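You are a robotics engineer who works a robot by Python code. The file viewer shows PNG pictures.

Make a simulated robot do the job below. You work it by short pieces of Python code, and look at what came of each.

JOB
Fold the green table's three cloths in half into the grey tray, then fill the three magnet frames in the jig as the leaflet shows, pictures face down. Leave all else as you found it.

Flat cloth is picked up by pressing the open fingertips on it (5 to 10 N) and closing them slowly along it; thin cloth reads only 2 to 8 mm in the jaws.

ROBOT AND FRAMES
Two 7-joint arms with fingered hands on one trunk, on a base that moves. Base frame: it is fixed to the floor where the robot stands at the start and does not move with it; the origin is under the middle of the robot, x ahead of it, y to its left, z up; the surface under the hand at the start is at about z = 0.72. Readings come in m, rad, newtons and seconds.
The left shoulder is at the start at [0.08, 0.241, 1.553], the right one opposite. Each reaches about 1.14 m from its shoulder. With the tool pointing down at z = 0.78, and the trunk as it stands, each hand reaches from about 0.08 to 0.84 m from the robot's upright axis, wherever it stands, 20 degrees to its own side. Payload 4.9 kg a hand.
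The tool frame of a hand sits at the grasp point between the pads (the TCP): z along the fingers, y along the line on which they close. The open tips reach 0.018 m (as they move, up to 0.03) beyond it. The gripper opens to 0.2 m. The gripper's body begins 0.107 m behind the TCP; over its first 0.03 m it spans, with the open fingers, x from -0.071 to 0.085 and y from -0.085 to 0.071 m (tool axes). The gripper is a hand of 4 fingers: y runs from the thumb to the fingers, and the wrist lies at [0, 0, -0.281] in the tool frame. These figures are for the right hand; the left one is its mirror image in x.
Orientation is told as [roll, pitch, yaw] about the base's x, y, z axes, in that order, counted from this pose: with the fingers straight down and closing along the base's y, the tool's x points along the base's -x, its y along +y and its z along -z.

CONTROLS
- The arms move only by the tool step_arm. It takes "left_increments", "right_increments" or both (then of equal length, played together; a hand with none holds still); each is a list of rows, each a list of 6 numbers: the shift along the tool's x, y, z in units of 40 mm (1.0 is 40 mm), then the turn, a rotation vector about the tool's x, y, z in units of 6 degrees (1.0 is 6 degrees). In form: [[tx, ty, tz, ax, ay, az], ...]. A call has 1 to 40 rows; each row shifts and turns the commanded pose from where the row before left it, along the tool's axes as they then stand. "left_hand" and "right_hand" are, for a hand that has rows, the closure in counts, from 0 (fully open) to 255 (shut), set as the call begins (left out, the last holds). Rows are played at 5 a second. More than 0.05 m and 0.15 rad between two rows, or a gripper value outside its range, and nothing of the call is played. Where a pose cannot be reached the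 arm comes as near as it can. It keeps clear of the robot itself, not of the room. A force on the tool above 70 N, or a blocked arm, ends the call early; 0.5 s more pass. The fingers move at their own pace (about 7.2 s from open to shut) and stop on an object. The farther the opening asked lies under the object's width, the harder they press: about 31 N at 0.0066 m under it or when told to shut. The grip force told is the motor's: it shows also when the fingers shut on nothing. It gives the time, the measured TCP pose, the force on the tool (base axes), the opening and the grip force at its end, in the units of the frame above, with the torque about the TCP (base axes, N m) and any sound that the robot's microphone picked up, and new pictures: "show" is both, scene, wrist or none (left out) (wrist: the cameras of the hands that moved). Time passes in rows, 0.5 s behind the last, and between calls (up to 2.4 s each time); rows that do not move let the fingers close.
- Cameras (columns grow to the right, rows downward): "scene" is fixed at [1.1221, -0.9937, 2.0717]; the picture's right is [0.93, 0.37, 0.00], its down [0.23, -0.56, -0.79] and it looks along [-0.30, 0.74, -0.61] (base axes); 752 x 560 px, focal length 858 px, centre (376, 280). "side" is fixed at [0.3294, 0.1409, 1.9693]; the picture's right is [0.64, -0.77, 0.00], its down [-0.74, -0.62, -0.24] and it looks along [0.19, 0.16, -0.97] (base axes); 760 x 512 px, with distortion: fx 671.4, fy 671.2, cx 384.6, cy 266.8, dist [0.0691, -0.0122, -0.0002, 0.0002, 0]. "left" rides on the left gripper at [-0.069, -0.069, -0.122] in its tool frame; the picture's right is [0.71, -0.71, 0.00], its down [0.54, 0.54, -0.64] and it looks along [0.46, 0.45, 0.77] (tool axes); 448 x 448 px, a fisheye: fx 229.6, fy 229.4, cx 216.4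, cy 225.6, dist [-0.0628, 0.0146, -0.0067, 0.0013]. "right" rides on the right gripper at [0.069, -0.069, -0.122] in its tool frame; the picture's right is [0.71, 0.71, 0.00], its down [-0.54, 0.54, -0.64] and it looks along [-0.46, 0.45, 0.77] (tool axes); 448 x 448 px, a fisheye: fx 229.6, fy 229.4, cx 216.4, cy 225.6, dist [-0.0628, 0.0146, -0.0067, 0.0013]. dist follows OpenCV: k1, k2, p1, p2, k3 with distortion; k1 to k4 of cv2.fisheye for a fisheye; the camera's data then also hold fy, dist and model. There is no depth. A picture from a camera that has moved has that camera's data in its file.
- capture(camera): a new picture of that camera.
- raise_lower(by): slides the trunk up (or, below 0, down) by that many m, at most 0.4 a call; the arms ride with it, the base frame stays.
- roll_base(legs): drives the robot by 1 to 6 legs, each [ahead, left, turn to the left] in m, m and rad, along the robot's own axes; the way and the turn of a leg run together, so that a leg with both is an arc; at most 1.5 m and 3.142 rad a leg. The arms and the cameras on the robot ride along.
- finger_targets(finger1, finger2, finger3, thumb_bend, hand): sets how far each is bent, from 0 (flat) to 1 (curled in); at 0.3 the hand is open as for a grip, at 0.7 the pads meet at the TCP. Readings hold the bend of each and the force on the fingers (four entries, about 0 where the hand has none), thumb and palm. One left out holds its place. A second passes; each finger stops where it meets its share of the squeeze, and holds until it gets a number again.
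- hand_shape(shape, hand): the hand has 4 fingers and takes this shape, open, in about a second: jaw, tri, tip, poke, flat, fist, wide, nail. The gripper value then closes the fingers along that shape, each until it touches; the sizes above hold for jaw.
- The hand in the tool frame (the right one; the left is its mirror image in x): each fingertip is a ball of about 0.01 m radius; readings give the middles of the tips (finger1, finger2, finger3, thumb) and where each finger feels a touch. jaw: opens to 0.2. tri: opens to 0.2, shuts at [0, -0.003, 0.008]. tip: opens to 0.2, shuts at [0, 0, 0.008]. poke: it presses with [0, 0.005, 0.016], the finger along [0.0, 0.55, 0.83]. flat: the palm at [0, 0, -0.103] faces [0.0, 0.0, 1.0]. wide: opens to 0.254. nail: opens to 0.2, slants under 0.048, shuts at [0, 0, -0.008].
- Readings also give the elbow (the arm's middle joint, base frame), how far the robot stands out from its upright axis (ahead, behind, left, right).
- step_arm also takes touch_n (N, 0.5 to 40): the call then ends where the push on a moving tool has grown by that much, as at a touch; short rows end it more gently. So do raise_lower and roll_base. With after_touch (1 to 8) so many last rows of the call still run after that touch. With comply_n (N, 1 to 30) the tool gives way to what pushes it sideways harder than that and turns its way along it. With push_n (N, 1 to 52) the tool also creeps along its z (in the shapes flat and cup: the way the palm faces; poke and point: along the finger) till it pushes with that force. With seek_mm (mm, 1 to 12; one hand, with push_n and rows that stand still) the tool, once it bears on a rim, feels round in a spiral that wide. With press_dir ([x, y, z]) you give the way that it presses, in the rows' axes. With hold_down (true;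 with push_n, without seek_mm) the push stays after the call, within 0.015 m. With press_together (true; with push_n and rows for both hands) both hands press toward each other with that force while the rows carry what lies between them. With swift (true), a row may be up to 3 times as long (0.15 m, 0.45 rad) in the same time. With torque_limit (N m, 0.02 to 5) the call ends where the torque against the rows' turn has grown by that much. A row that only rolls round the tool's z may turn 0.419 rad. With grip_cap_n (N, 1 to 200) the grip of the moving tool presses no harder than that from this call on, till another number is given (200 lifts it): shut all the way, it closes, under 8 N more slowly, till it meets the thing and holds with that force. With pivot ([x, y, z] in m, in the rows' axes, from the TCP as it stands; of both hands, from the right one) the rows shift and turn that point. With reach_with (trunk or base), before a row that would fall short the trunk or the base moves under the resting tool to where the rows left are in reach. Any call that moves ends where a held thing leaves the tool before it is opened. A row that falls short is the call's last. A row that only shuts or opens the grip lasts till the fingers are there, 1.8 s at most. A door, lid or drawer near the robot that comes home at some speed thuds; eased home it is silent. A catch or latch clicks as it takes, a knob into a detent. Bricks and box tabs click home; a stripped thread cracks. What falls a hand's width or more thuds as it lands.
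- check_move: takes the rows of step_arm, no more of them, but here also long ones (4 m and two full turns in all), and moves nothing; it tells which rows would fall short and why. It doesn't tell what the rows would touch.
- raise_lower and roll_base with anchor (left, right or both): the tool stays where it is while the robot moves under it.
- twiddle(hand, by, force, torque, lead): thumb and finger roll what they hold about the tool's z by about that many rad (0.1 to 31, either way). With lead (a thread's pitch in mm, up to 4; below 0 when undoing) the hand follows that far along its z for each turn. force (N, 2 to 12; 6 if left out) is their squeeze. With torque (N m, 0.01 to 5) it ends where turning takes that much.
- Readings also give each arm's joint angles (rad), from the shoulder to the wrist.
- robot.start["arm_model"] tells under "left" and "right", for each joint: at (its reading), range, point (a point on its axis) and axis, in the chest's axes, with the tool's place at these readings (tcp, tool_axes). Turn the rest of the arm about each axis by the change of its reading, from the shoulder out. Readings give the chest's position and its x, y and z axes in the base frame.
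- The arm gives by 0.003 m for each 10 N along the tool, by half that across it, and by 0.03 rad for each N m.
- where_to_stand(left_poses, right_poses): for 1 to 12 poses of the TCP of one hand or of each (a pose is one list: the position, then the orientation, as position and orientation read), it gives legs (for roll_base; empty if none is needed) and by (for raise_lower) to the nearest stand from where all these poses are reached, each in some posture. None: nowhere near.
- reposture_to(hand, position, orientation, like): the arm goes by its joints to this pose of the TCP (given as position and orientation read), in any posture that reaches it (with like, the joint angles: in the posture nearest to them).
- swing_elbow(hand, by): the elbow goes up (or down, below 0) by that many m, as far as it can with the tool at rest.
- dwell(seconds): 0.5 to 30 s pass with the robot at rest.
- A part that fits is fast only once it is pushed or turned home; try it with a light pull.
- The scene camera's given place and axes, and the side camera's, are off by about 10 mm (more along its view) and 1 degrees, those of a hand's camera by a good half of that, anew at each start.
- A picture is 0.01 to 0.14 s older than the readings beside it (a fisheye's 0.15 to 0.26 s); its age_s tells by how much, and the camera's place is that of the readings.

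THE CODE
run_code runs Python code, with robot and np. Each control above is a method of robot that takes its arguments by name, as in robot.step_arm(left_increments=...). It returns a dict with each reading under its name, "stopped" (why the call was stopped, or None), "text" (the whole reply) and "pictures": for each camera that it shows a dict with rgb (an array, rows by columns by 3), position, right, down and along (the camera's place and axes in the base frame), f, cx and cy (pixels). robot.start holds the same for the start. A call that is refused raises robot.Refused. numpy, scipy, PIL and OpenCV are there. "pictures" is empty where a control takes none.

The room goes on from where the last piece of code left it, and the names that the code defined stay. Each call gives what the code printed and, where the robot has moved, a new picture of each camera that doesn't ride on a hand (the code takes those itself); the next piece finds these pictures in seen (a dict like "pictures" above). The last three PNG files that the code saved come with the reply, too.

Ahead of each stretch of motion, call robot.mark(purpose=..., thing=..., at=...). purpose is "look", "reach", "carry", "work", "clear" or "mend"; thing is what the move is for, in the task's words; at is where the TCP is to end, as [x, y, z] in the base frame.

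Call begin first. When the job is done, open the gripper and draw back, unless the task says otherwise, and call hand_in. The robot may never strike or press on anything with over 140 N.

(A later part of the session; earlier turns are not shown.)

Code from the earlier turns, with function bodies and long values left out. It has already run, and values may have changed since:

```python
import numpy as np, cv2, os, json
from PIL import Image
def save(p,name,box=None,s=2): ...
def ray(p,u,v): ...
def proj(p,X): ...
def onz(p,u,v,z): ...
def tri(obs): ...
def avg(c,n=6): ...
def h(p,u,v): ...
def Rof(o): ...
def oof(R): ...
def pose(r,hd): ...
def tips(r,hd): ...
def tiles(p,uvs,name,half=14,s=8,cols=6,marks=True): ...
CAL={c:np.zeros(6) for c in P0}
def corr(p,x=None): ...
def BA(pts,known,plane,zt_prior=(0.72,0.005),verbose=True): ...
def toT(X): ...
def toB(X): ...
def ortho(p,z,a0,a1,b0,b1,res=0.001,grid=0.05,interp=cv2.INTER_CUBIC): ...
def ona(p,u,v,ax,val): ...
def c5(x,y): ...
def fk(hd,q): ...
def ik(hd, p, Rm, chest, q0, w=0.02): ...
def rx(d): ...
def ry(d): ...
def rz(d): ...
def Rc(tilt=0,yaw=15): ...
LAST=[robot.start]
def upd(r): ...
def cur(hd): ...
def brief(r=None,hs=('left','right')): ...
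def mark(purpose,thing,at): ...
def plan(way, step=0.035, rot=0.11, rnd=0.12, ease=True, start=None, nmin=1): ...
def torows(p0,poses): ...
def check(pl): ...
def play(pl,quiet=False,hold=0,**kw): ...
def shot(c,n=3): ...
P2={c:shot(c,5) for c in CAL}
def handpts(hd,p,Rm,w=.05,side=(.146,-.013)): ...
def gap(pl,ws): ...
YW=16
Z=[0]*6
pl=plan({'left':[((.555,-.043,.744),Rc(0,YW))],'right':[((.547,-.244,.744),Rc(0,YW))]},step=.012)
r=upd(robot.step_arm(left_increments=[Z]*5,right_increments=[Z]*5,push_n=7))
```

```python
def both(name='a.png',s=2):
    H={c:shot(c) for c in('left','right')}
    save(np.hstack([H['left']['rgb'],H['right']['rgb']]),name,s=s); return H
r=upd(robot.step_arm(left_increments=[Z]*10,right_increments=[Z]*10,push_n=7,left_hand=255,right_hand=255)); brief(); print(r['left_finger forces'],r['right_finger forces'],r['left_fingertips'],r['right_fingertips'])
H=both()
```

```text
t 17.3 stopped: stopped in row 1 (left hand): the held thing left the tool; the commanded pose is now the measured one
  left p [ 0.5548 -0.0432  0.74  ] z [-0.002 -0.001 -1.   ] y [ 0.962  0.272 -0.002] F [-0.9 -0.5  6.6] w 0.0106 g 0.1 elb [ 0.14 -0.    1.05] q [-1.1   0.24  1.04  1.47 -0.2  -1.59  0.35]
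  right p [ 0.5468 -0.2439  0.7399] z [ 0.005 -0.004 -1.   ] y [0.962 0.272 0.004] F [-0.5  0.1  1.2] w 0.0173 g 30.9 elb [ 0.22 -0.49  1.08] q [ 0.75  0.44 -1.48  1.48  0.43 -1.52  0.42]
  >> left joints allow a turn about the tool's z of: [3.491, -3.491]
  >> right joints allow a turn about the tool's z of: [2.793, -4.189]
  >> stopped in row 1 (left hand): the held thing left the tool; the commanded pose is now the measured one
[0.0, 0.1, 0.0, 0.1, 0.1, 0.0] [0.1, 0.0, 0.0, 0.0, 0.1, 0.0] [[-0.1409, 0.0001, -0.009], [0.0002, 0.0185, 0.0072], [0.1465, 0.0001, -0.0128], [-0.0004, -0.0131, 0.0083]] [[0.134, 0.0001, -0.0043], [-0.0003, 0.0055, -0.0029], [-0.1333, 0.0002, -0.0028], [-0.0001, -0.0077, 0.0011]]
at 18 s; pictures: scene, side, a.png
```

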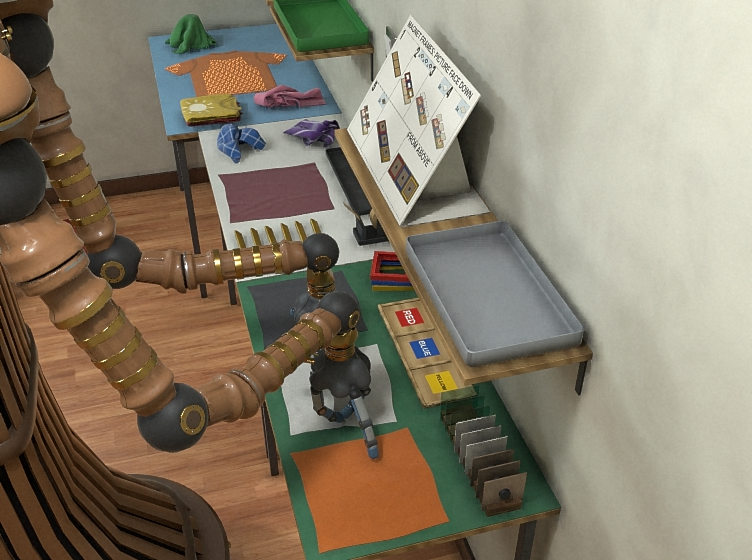

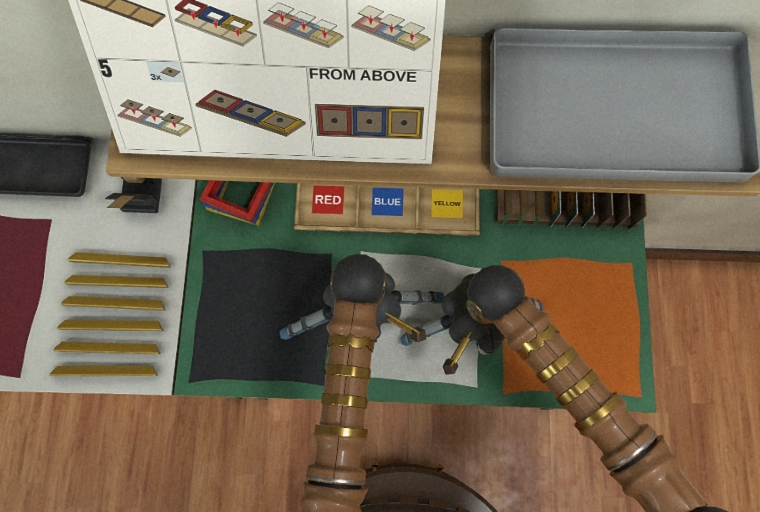

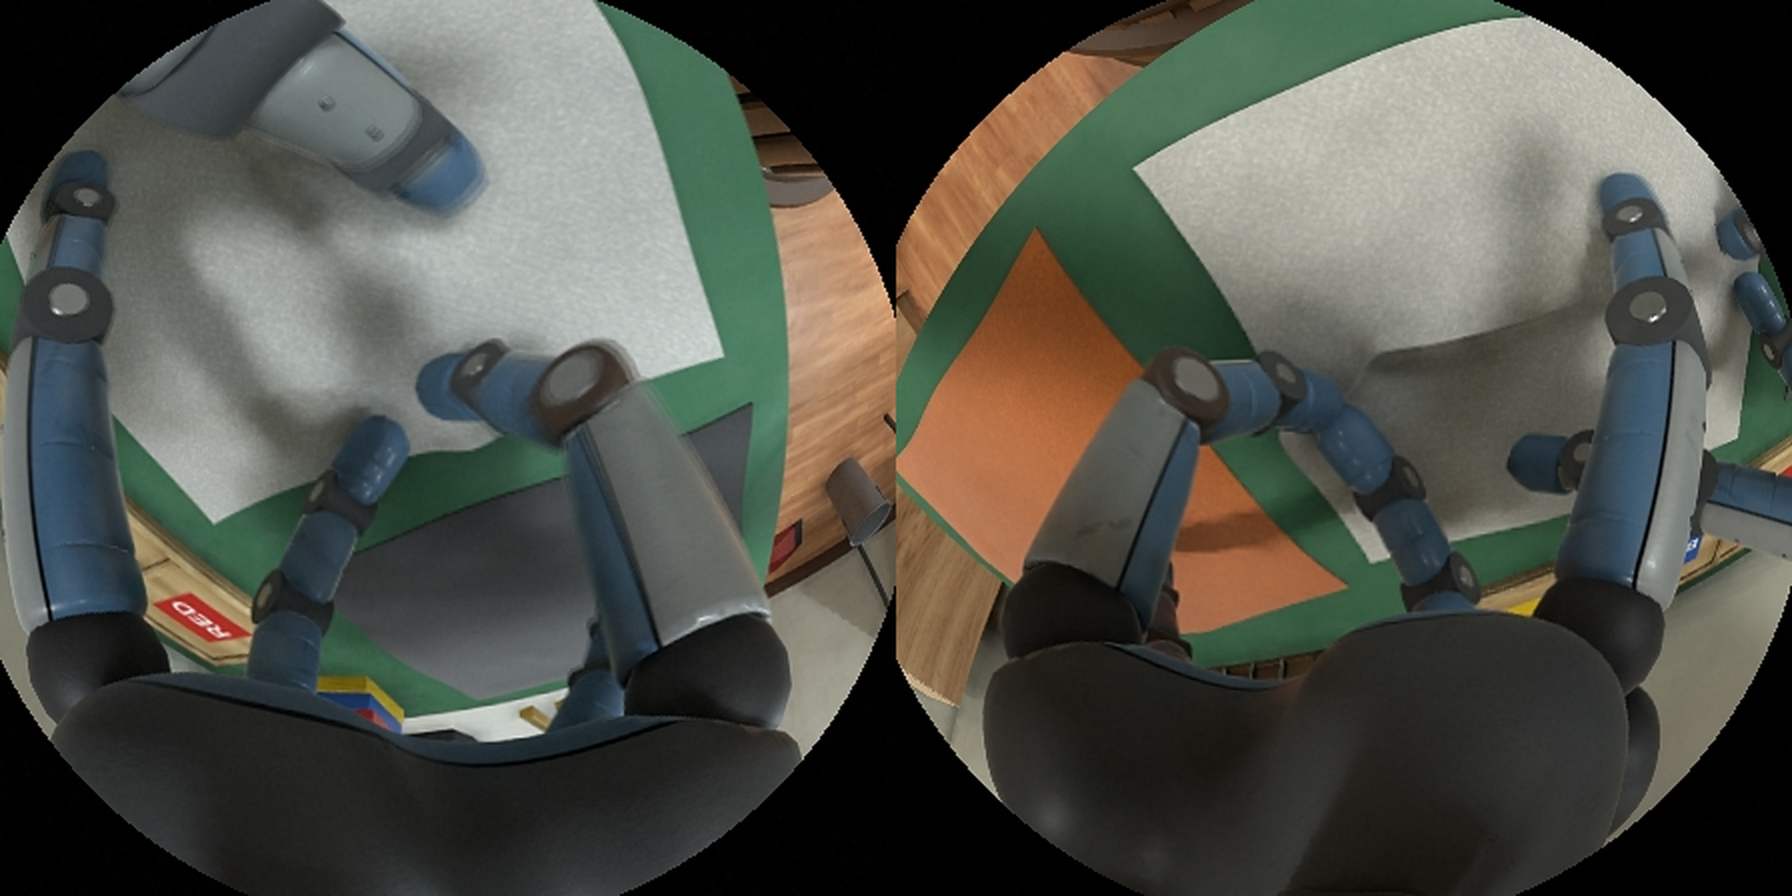

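```python
r=robot.capture(camera='left'); print(r['text'][:1500])
H={c:shot(c) for c in CAL}
save(np.hstack([H['left']['rgb'][130:310,130:320],H['right']['rgb'][130:310,130:320]]),'a.png',s=5)
save(H['scene'],'b.png',(260,320,420,460),7)
```

```text
taken
at 19 s; pictures: a.png, b.png
```

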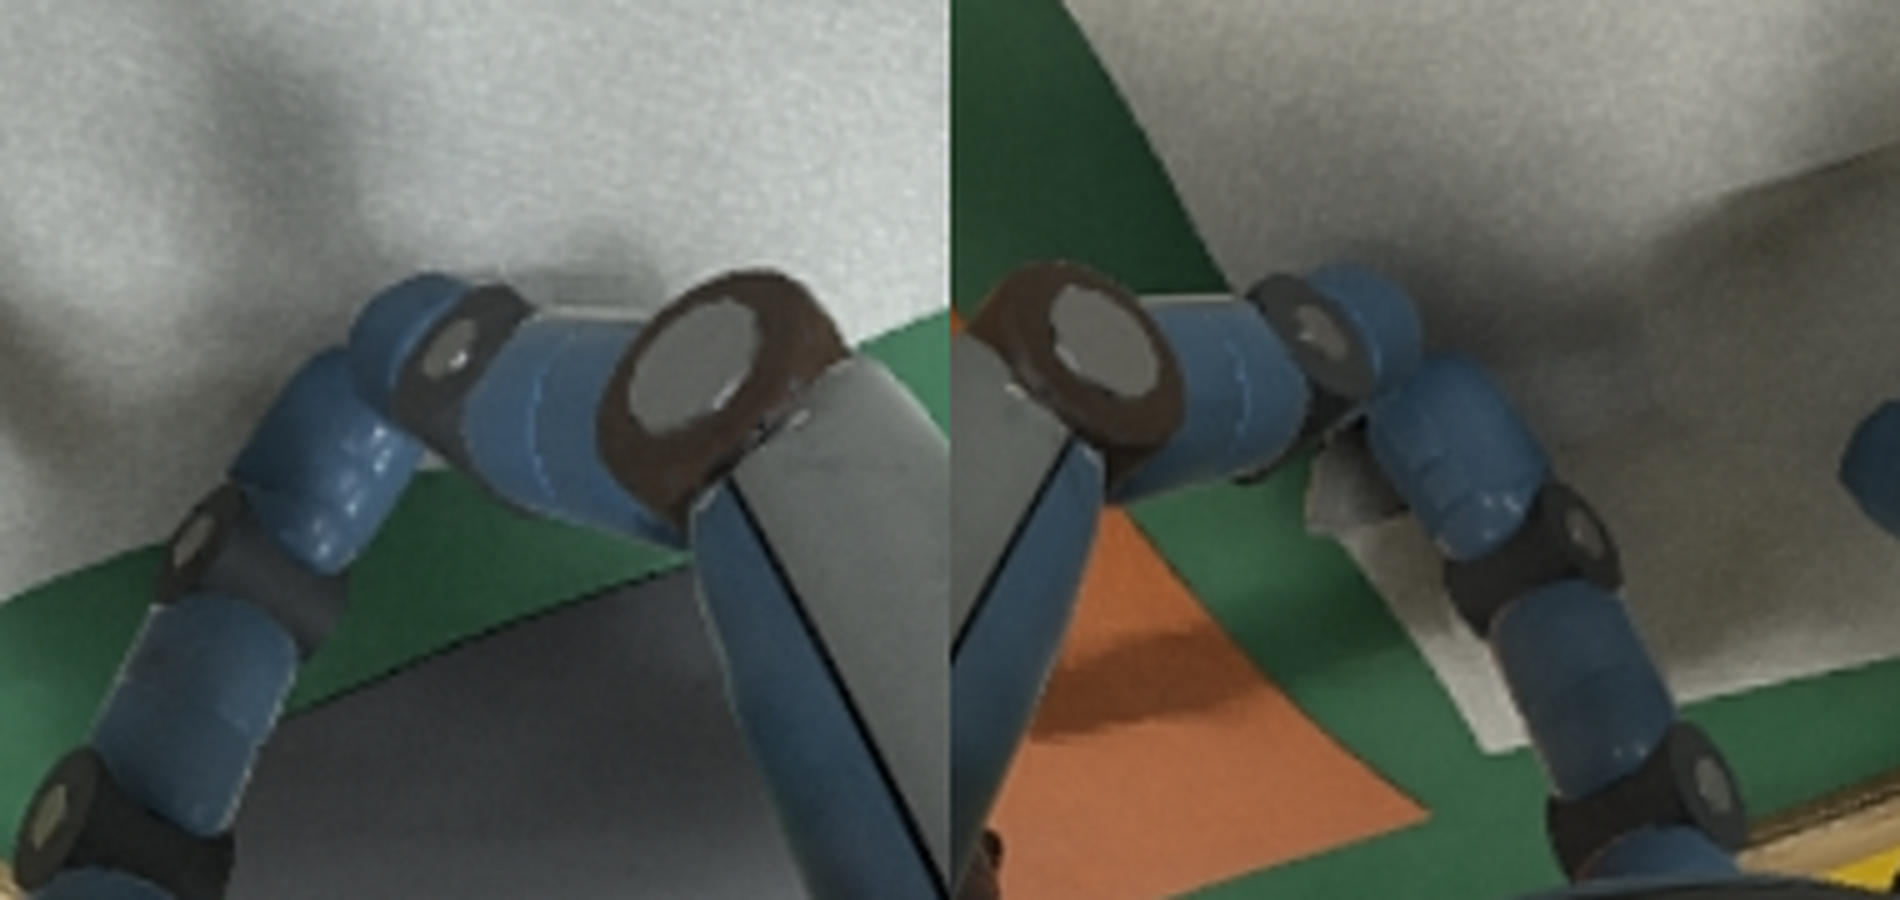

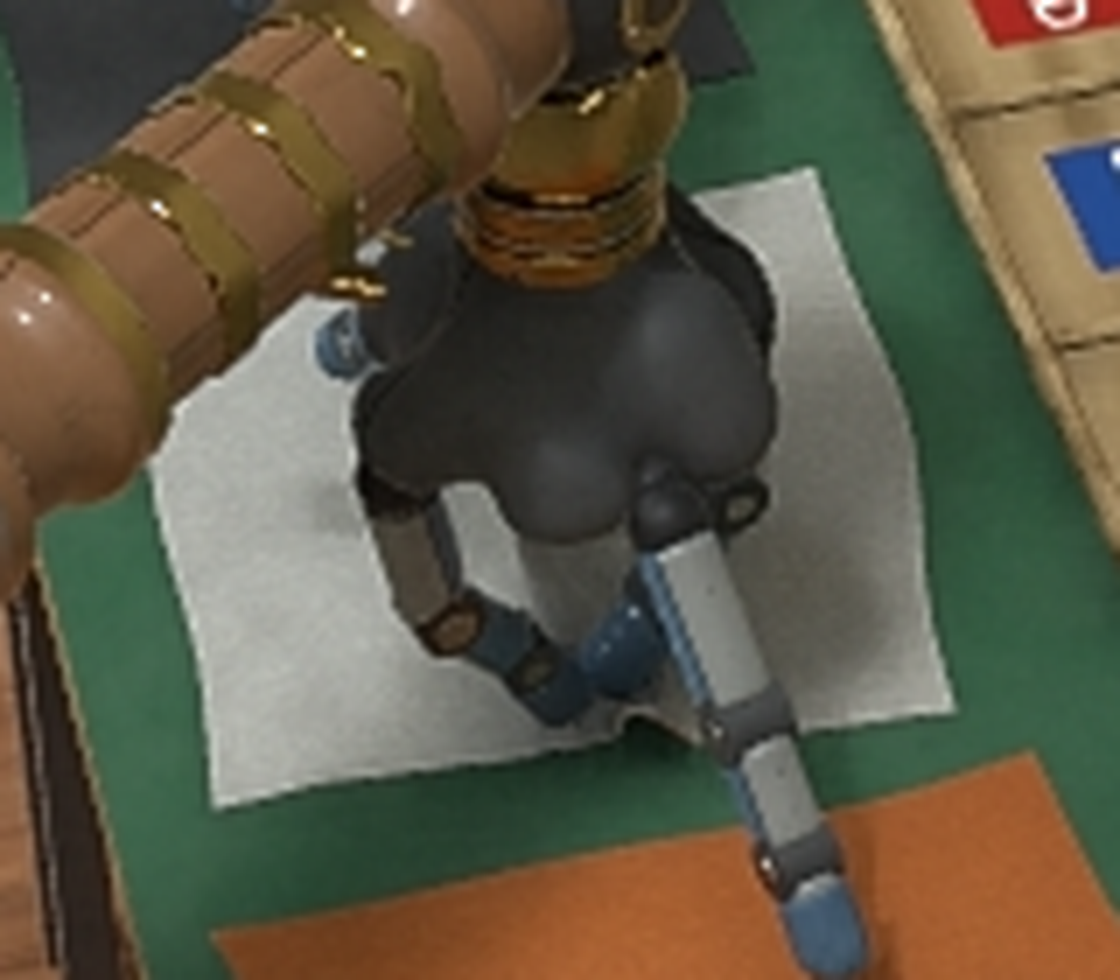

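```python
mark('work','white cloth',[.551,-.143,.78])
pl=plan({'left':[((.555,-.043,.78),Rc(0,YW))],'right':[((.547,-.244,.78),Rc(0,YW))]},step=.01)
r=play(pl); print(r['left_finger forces'],r['right_finger forces'],r['left_fingertips'],r['right_fingertips'])
H=both(); save(shot('scene'),'b.png',(260,300,420,460),6)
```

```text
t 20.4 stopped: None
  left p [ 0.5555 -0.0433  0.7783] z [-0.002 -0.001 -1.   ] y [ 0.962  0.272 -0.002] F [ 0.  -0.3 -0.7] w 0.0038 g 2.9 elb [ 0.14 -0.    1.05] q [-1.1   0.24  1.02  1.56 -0.2  -1.68  0.35]
  right p [ 0.5476 -0.2444  0.7794] z [-0.004  0.001 -1.   ] y [ 0.962  0.274 -0.004] F [-0.9  0.8  0.5] w 0.0 g 5.6 elb [ 0.22 -0.5   1.08] q [ 0.77  0.44 -1.47  1.57  0.44 -1.62  0.42]
  >> left joints allow a turn about the tool's z of: [3.491, -3.491]
  >> right joints allow a turn about the tool's z of: [2.793, -4.189]
[0.0, 0.0, 0.1, 0.0, 0.0, 0.0] [0.1, 0.0, 0.0, 0.1, 0.1, 0.0] [[-0.1042, 0.0001, 0.0091], [0.0, 0.008, 0.0062], [0.1037, 0.0001, 0.0112], [0.0003, -0.0084, 0.0074]] [[0.139, -0.0004, -0.008], [0.0002, 0.0093, 0.0095], [-0.1395, -0.0002, -0.0079], [0.0, -0.0081, 0.0083]]
at 20 s; pictures: scene, side, a.png, b.png
```

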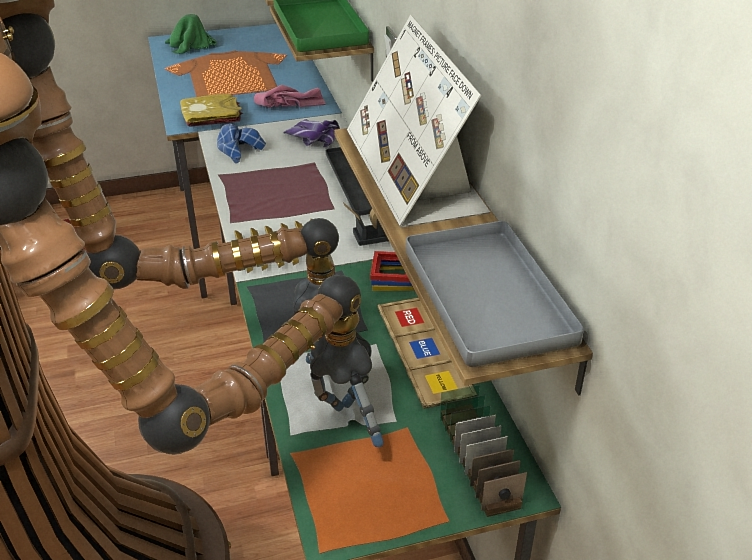

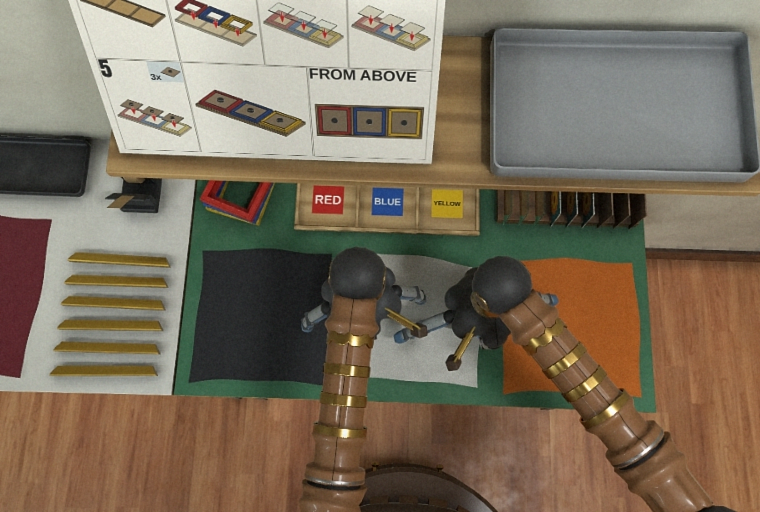

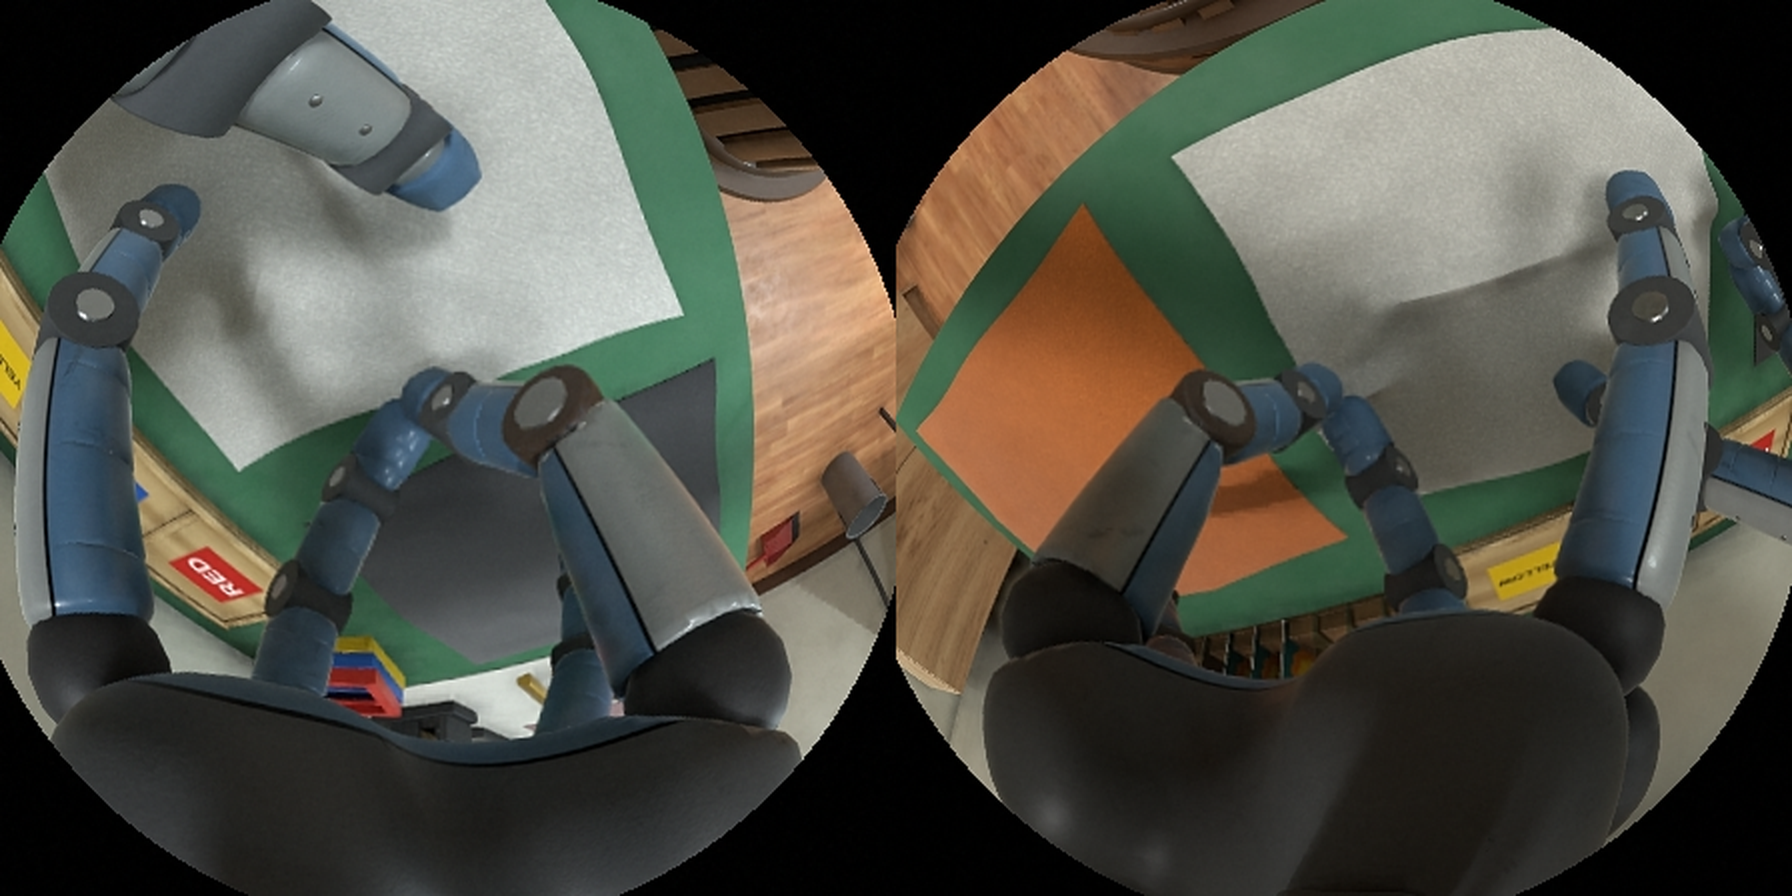

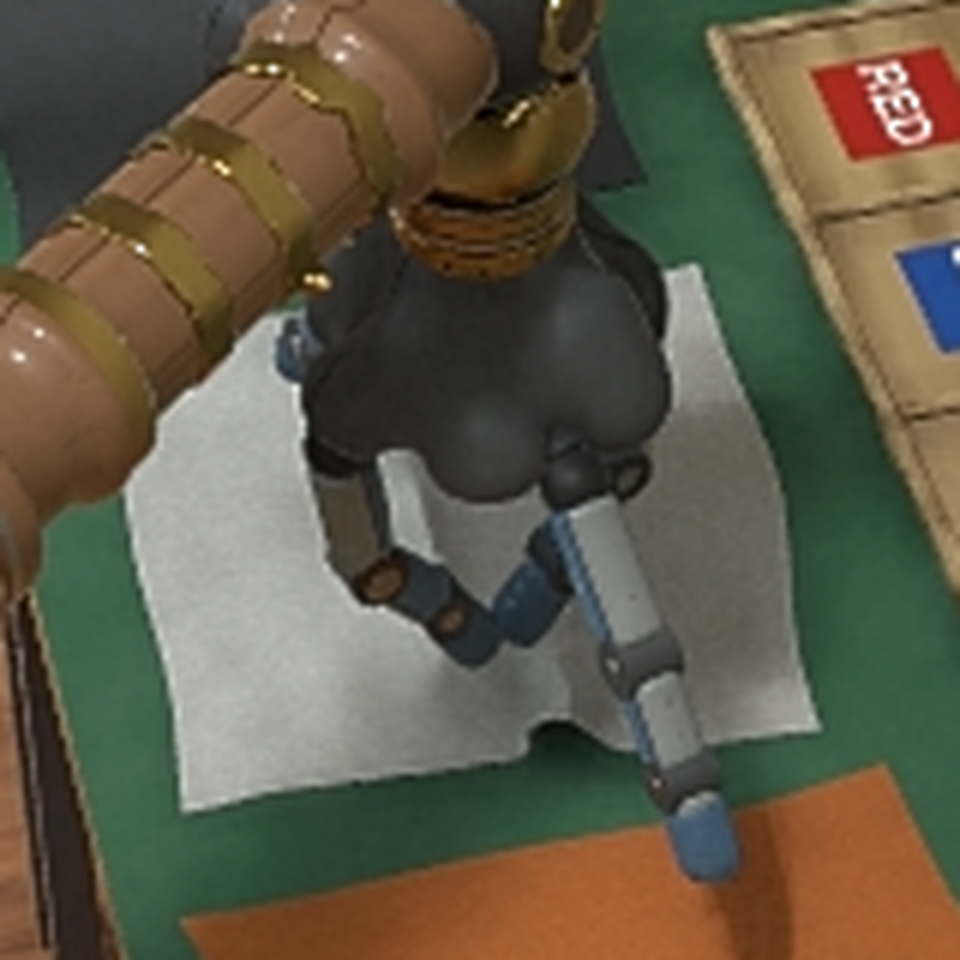

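```python
H={c:shot(c) for c in CAL}
ims=[ortho(H[c],.722,.39,.72,-.32,.03,.0006) for c in ('left','right','side','scene')]
Image.fromarray(np.vstack([np.hstack(ims[:2]),np.hstack(ims[2:])])).save('a.png')
print(LAST[0]['text'])
```

```text
time_s: 20.4
left_position: [0.4659, 0.3056, 0.7783]
left_orientation: [-0.002, 0.0, -0.637]
left_wrist_force: [0.2, -0.2, -0.7]
left_ft_torque: [0.01, 0.01, 0.08]
left_width: 0.0038
left_grip_force: 2.9
left_shape: tip
left_bend: [0.32, 0.71, 0.32, 0.7]
left_finger forces: [0.0, 0.0, 0.1, 0.0, 0.0, 0.0]
left_fingertips: [[-0.1042, 0.0001, 0.0091], [0.0, 0.008, 0.0062], [0.1037, 0.0001, 0.0112], [0.0003, -0.0084, 0.0074]]
left_joint angles: [-1.101, 0.237, 1.025, 1.564, -0.202, -1.684, 0.347]
left_elbow: [0.113, 0.082, 1.054]
right_position: [0.5827, 0.1417, 0.7794]
right_orientation: [-0.004, 0.002, -0.635]
right_wrist_force: [-1.2, 0.1, 0.5]
right_ft_torque: [-0.24, -0.25, -0.11]
right_width: 0.0
right_grip_force: 5.6
right_shape: tip
right_bend: [0.05, 0.7, 0.0, 0.7]
right_finger forces: [0.1, 0.0, 0.0, 0.1, 0.1, 0.0]
right_fingertips: [[0.139, -0.0004, -0.008], [0.0002, 0.0093, 0.0095], [-0.1395, -0.0002, -0.0079], [0.0, -0.0081, 0.0083]]
right_joint angles: [0.77, 0.443, -1.466, 1.571, 0.442, -1.616, 0.422]
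right_elbow: [0.476, -0.26, 1.081]
left joints allow a turn about the tool's z of: [3.491, -3.491]
right joints allow a turn about the tool's z of: [2.793, -4.189]
trunk travel left (down, up): [-0.501, 0.339]
robot x, y, heading: [0.0655, -0.1367, 0.651]
stands out: [0.66, 0.3, 0.34, 0.44]
chest position: [0.0713, -0.133, 1.4832]
chest axes: [[0.7945, 0.6072, -0.0035], [-0.6072, 0.7945, 0.0006], [0.0031, 0.0017, 1.0]]
at 20 s; pictures: a.png
```

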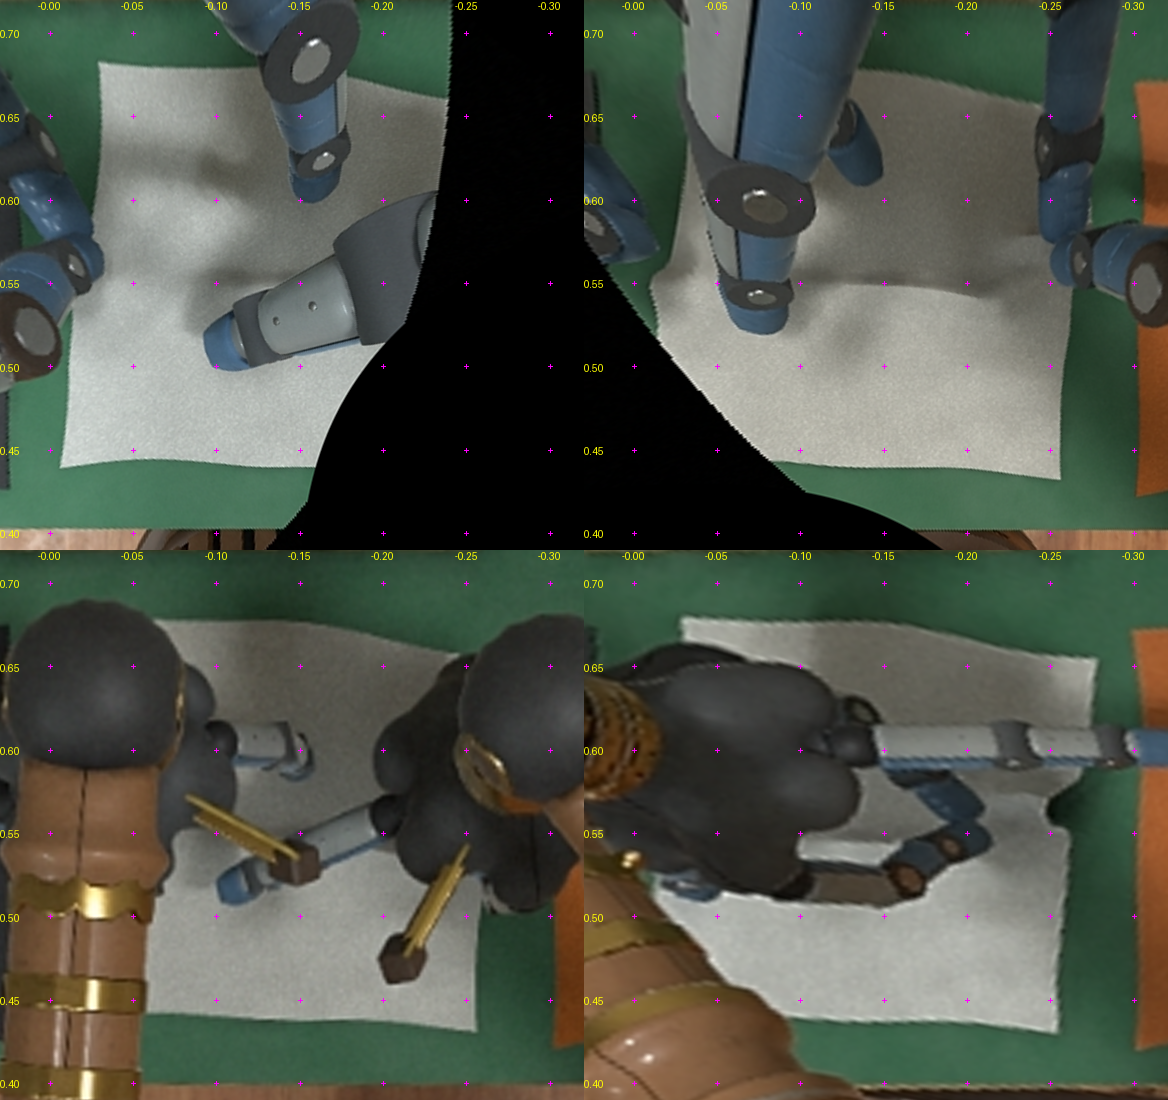

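```python
mark('mend','white cloth',[.552,-.144,.74])
YW=9
pl=plan({'left':[((.561,-.048,.758),Rc(0,YW))],'right':[((.544,-.241,.758),Rc(0,YW))]},step=.002,rot=.01)
print(len(pl['left'][0]),gap(pl,[.09]))
r=play(pl,hold=2,left_hand=140,right_hand=140); print(r['left_fingertips'],r['right_fingertips'])
H=both()
```

```text
14 [0.022 0.022 0.021 0.021 0.022 0.022 0.022 0.022 0.022 0.022 0.022 0.022 0.022 0.022]
t 23.8 stopped: None
  left p [ 0.5609 -0.0474  0.759 ] z [-0.     0.002 -1.   ] y [0.986 0.165 0.   ] F [ 0.4 -0.6  0.2] w 0.0922 g 0.0 elb [ 0.14 -0.01  1.06] q [-1.07  0.25  1.    1.5  -0.21 -1.63  0.24]
  right p [ 0.5437 -0.2409  0.7585] z [-0.     0.002 -1.   ] y [ 0.987  0.163 -0.   ] F [ 0.1 -0.6  2.4] w 0.0898 g 0.0 elb [ 0.21 -0.48  1.07] q [ 0.76  0.4  -1.44  1.53  0.4  -1.58  0.51]
  >> left joints allow a turn about the tool's z of: [3.316, -3.665]
  >> right joints allow a turn about the tool's z of: [2.793, -4.189]
[[-0.1456, 0.0004, -0.012], [-0.0004, 0.055, 0.0077], [0.1456, 0.0007, -0.0133], [0.0004, -0.055, 0.0081]] [[0.1458, -0.0004, -0.0134], [0.0, 0.0551, 0.0075], [-0.1454, 0.0002, -0.0124], [-0.0006, -0.0556, 0.0079]]
at 24 s; pictures: scene, side, a.png
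```

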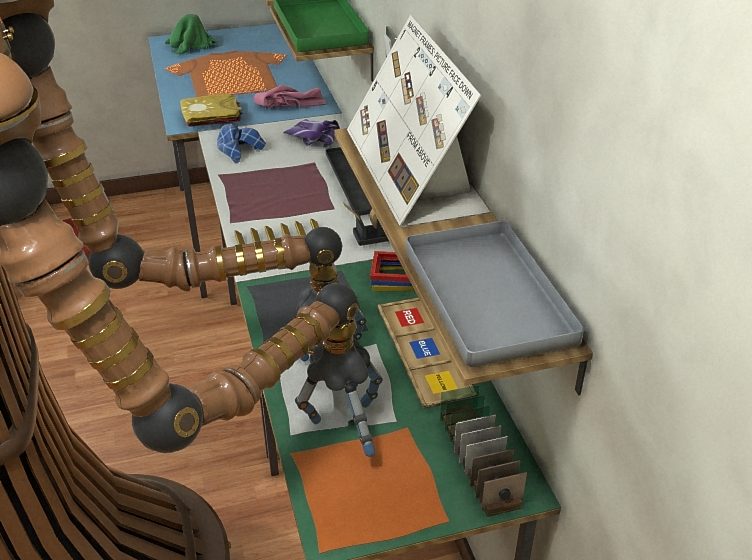

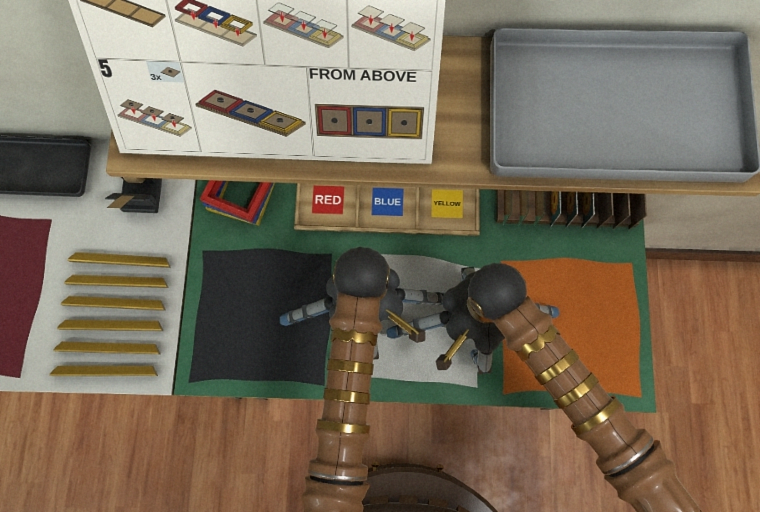

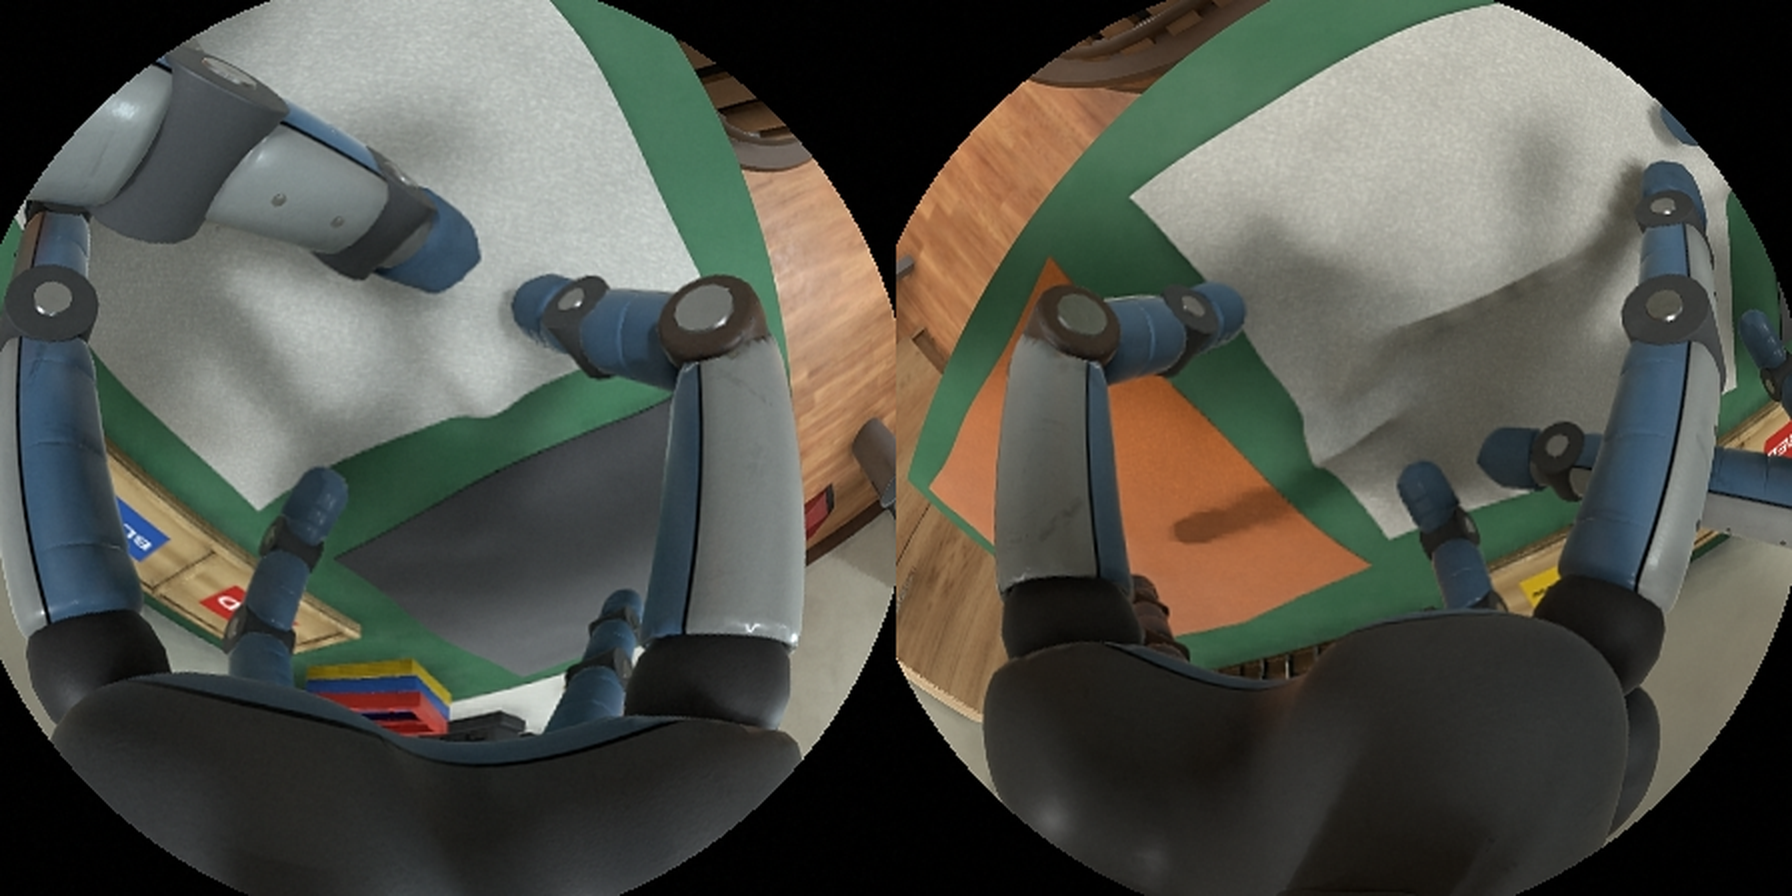

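```python
pl=plan({'left':[((.561,-.052,.742),Rc(0,YW))],'right':[((.544,-.239,.742),Rc(0,YW))]},step=.008)
print(gap(pl,[.09]))
play(pl,quiet=True)
r=upd(robot.step_arm(left_increments=[Z]*6,right_increments=[Z]*6,push_n=8)); brief()
r=upd(robot.step_arm(left_increments=[Z]*4,right_increments=[Z]*4,push_n=8,left_hand=217,right_hand=217)); brief(); print(r['left_finger forces'],r['right_finger forces'],r['left_fingertips'],r['right_fingertips'])
H=both(); save(shot('scene'),'b.png',(260,300,420,460),6)
```

```text
[0.021 0.02  0.018 0.017]
t 26.7 stopped: None
  left p [ 0.5617 -0.0531  0.7404] z [ 0.006 -0.003 -1.   ] y [0.988 0.153 0.005] F [ 0.3 -0.1 10.1] w 0.0893 g 0.0 elb [ 0.15 -0.01  1.06] q [-1.06  0.25  0.99  1.45 -0.21 -1.58  0.24]
  right p [ 0.5446 -0.2392  0.7399] z [ 0.  0. -1.] y [0.988 0.156 0.   ] F [ 0.1 -1.8  7.9] w 0.0907 g 0.1 elb [ 0.21 -0.48  1.07] q [ 0.74  0.41 -1.44  1.48  0.4  -1.53  0.52]
  >> left joints allow a turn about the tool's z of: [3.316, -3.665]
  >> right joints allow a turn about the tool's z of: [2.793, -4.189]
t 28.1 stopped: stopped in row 1 (left hand): the held thing left the tool; the commanded pose is now the measured one
  left p [ 0.5611 -0.0524  0.7392] z [ 0.004 -0.001 -1.   ] y [0.989 0.151 0.004] F [-2.  -1.1  7.5] w 0.1141 g 0.0 elb [ 0.15 -0.01  1.06] q [-1.06  0.25  0.99  1.45 -0.21 -1.58  0.24]
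  right p [ 0.5466 -0.2386  0.7412] z [ 0.007 -0.001 -1.   ] y [0.988 0.155 0.007] F [-1.1  1.   0.1] w 0.0491 g 31.0 elb [ 0.21 -0.48  1.07] q [ 0.74  0.41 -1.44  1.48  0.39 -1.53  0.52]
  >> left joints allow a turn about the tool's z of: [3.316, -3.665]
  >> right joints allow a turn about the tool's z of: [2.793, -4.189]
  >> stopped in row 1 (left hand): the held thing left the tool; the commanded pose is now the measured one
[0.0, 0.1, 0.1, 0.0, 0.0, 0.0] [0.0, 0.1, 0.0, 0.0, 0.0, 0.1] [[-0.1436, 0.0004, -0.011], [0.0001, 0.0265, 0.0071], [0.1445, 0.0008, -0.0118], [0.0001, -0.0276, 0.0075]] [[0.1377, 0.0002, -0.0071], [0.0003, -0.003, -0.0128], [-0.1377, 0.0003, -0.0064], [0.0005, -0.0189, -0.0057]]
at 29 s; pictures: scene, side, a.png, b.png
```

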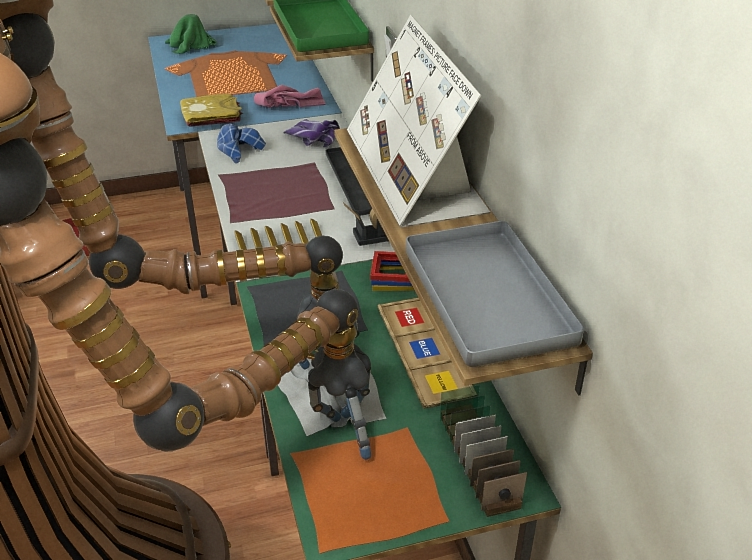

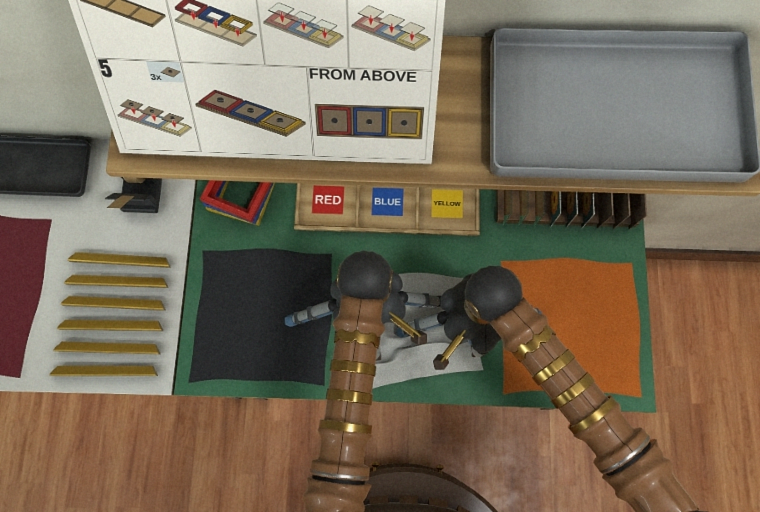

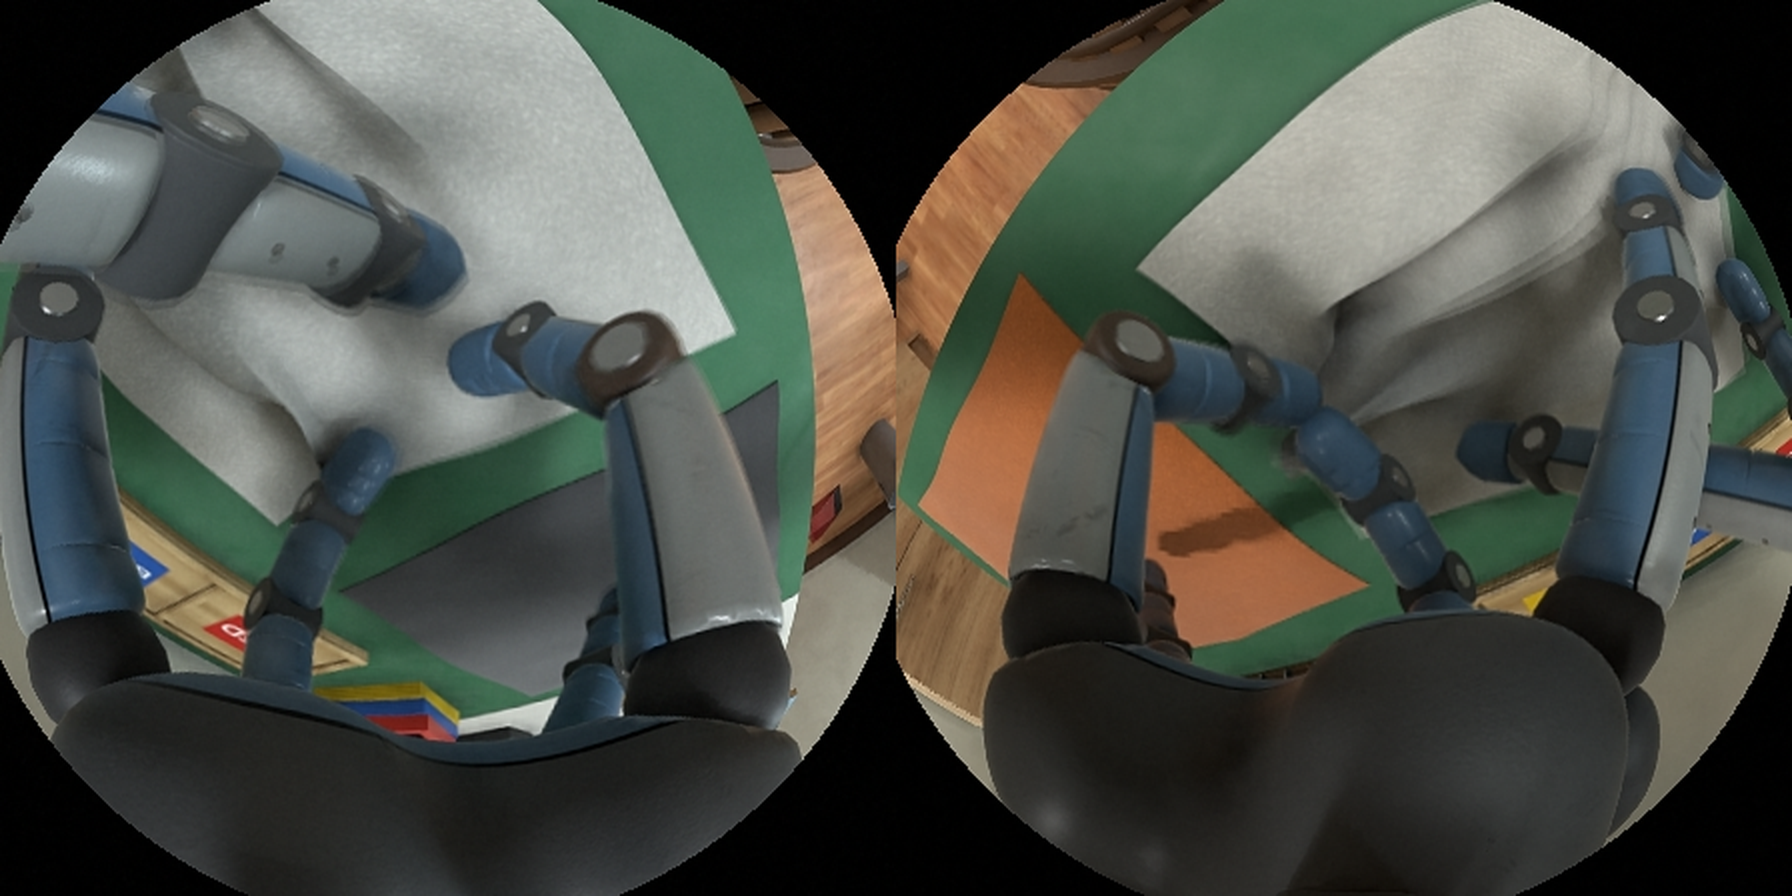

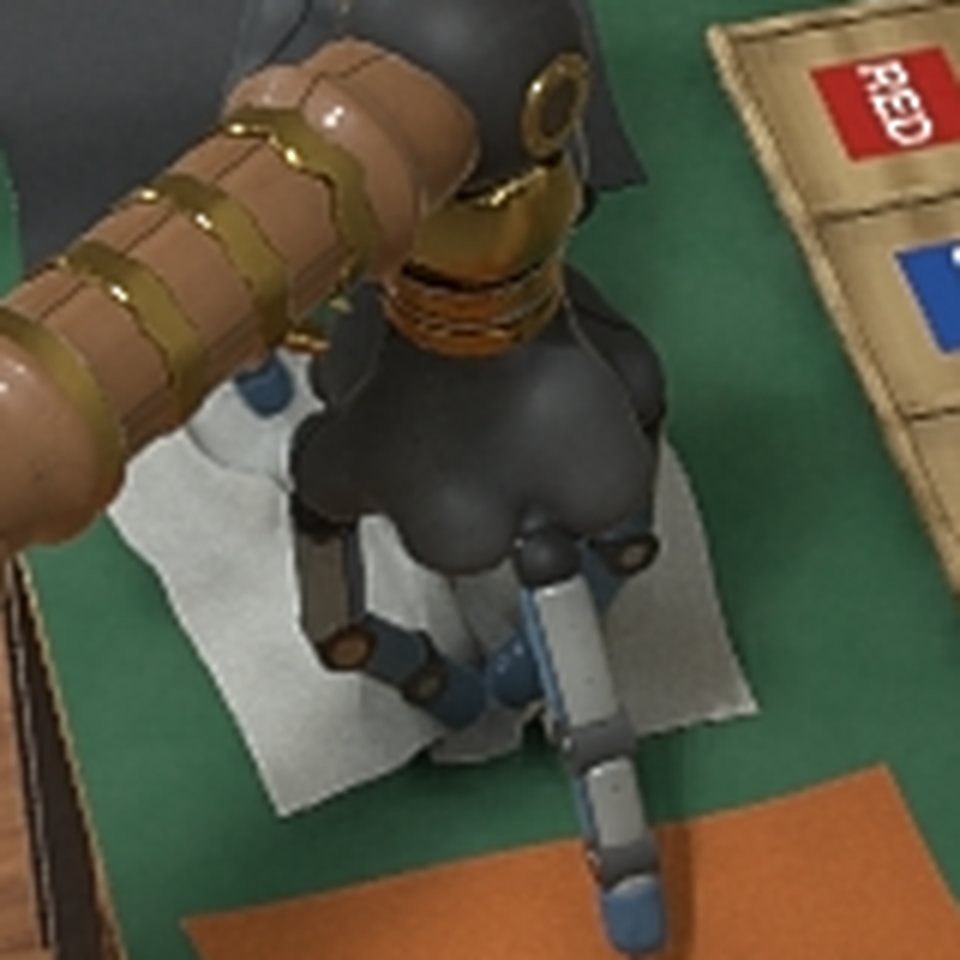

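```python
r=upd(robot.dwell(seconds=.5)); brief(); print(r['left_finger forces'],r['right_finger forces'],r['left_fingertips'],r['right_fingertips'],r['left_bend'],r['right_bend'])
H=both(); H['scene']=shot('scene'); H['side']=shot('side')
save(np.hstack([H['left']['rgb'][110:310,110:320],H['right']['rgb'][110:310,110:320]]),'b.png',s=4.5)
ims=[ortho(H[c],.722,.39,.72,-.32,.03,.0006) for c in ('left','right','side','scene')]
Image.fromarray(np.vstack([np.hstack(ims[:2]),np.hstack(ims[2:])])).save('c.png')
```

```text
t 32.4 stopped: None
  left p [ 0.5603 -0.0531  0.7403] z [-0.005 -0.003 -1.   ] y [ 0.989  0.151 -0.005] F [-1.7 -0.9  6. ] w 0.0358 g 16.4 elb [ 0.15 -0.01  1.06] q [-1.05  0.26  0.99  1.44 -0.21 -1.59  0.23]
  right p [ 0.5463 -0.2387  0.7415] z [ 0.007 -0.001 -1.   ] y [0.988 0.155 0.007] F [-0.4  0.1  1.1] w 0.0076 g 0.9 elb [ 0.21 -0.48  1.07] q [ 0.74  0.41 -1.44  1.48  0.4  -1.53  0.52]
[0.0, 0.1, 0.1, 0.0, 5.8, 0.0] [0.0, 0.0, 0.1, 0.0, 0.0, 0.0] [[-0.1454, 0.0006, -0.0126], [0.0, 0.0246, 0.0076], [0.1458, 0.0004, -0.0134], [0.0, -0.0328, 0.0094]] [[0.1433, -0.0001, -0.0106], [0.0002, 0.0111, 0.0067], [-0.1388, 0.001, -0.0071], [0.0, -0.0124, 0.0082]] [0.0, 0.64, 0.0, 0.62] [0.0, 0.7, 0.0, 0.68]
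at 33 s; pictures: scene, side, a.png, b.png, c.png
```

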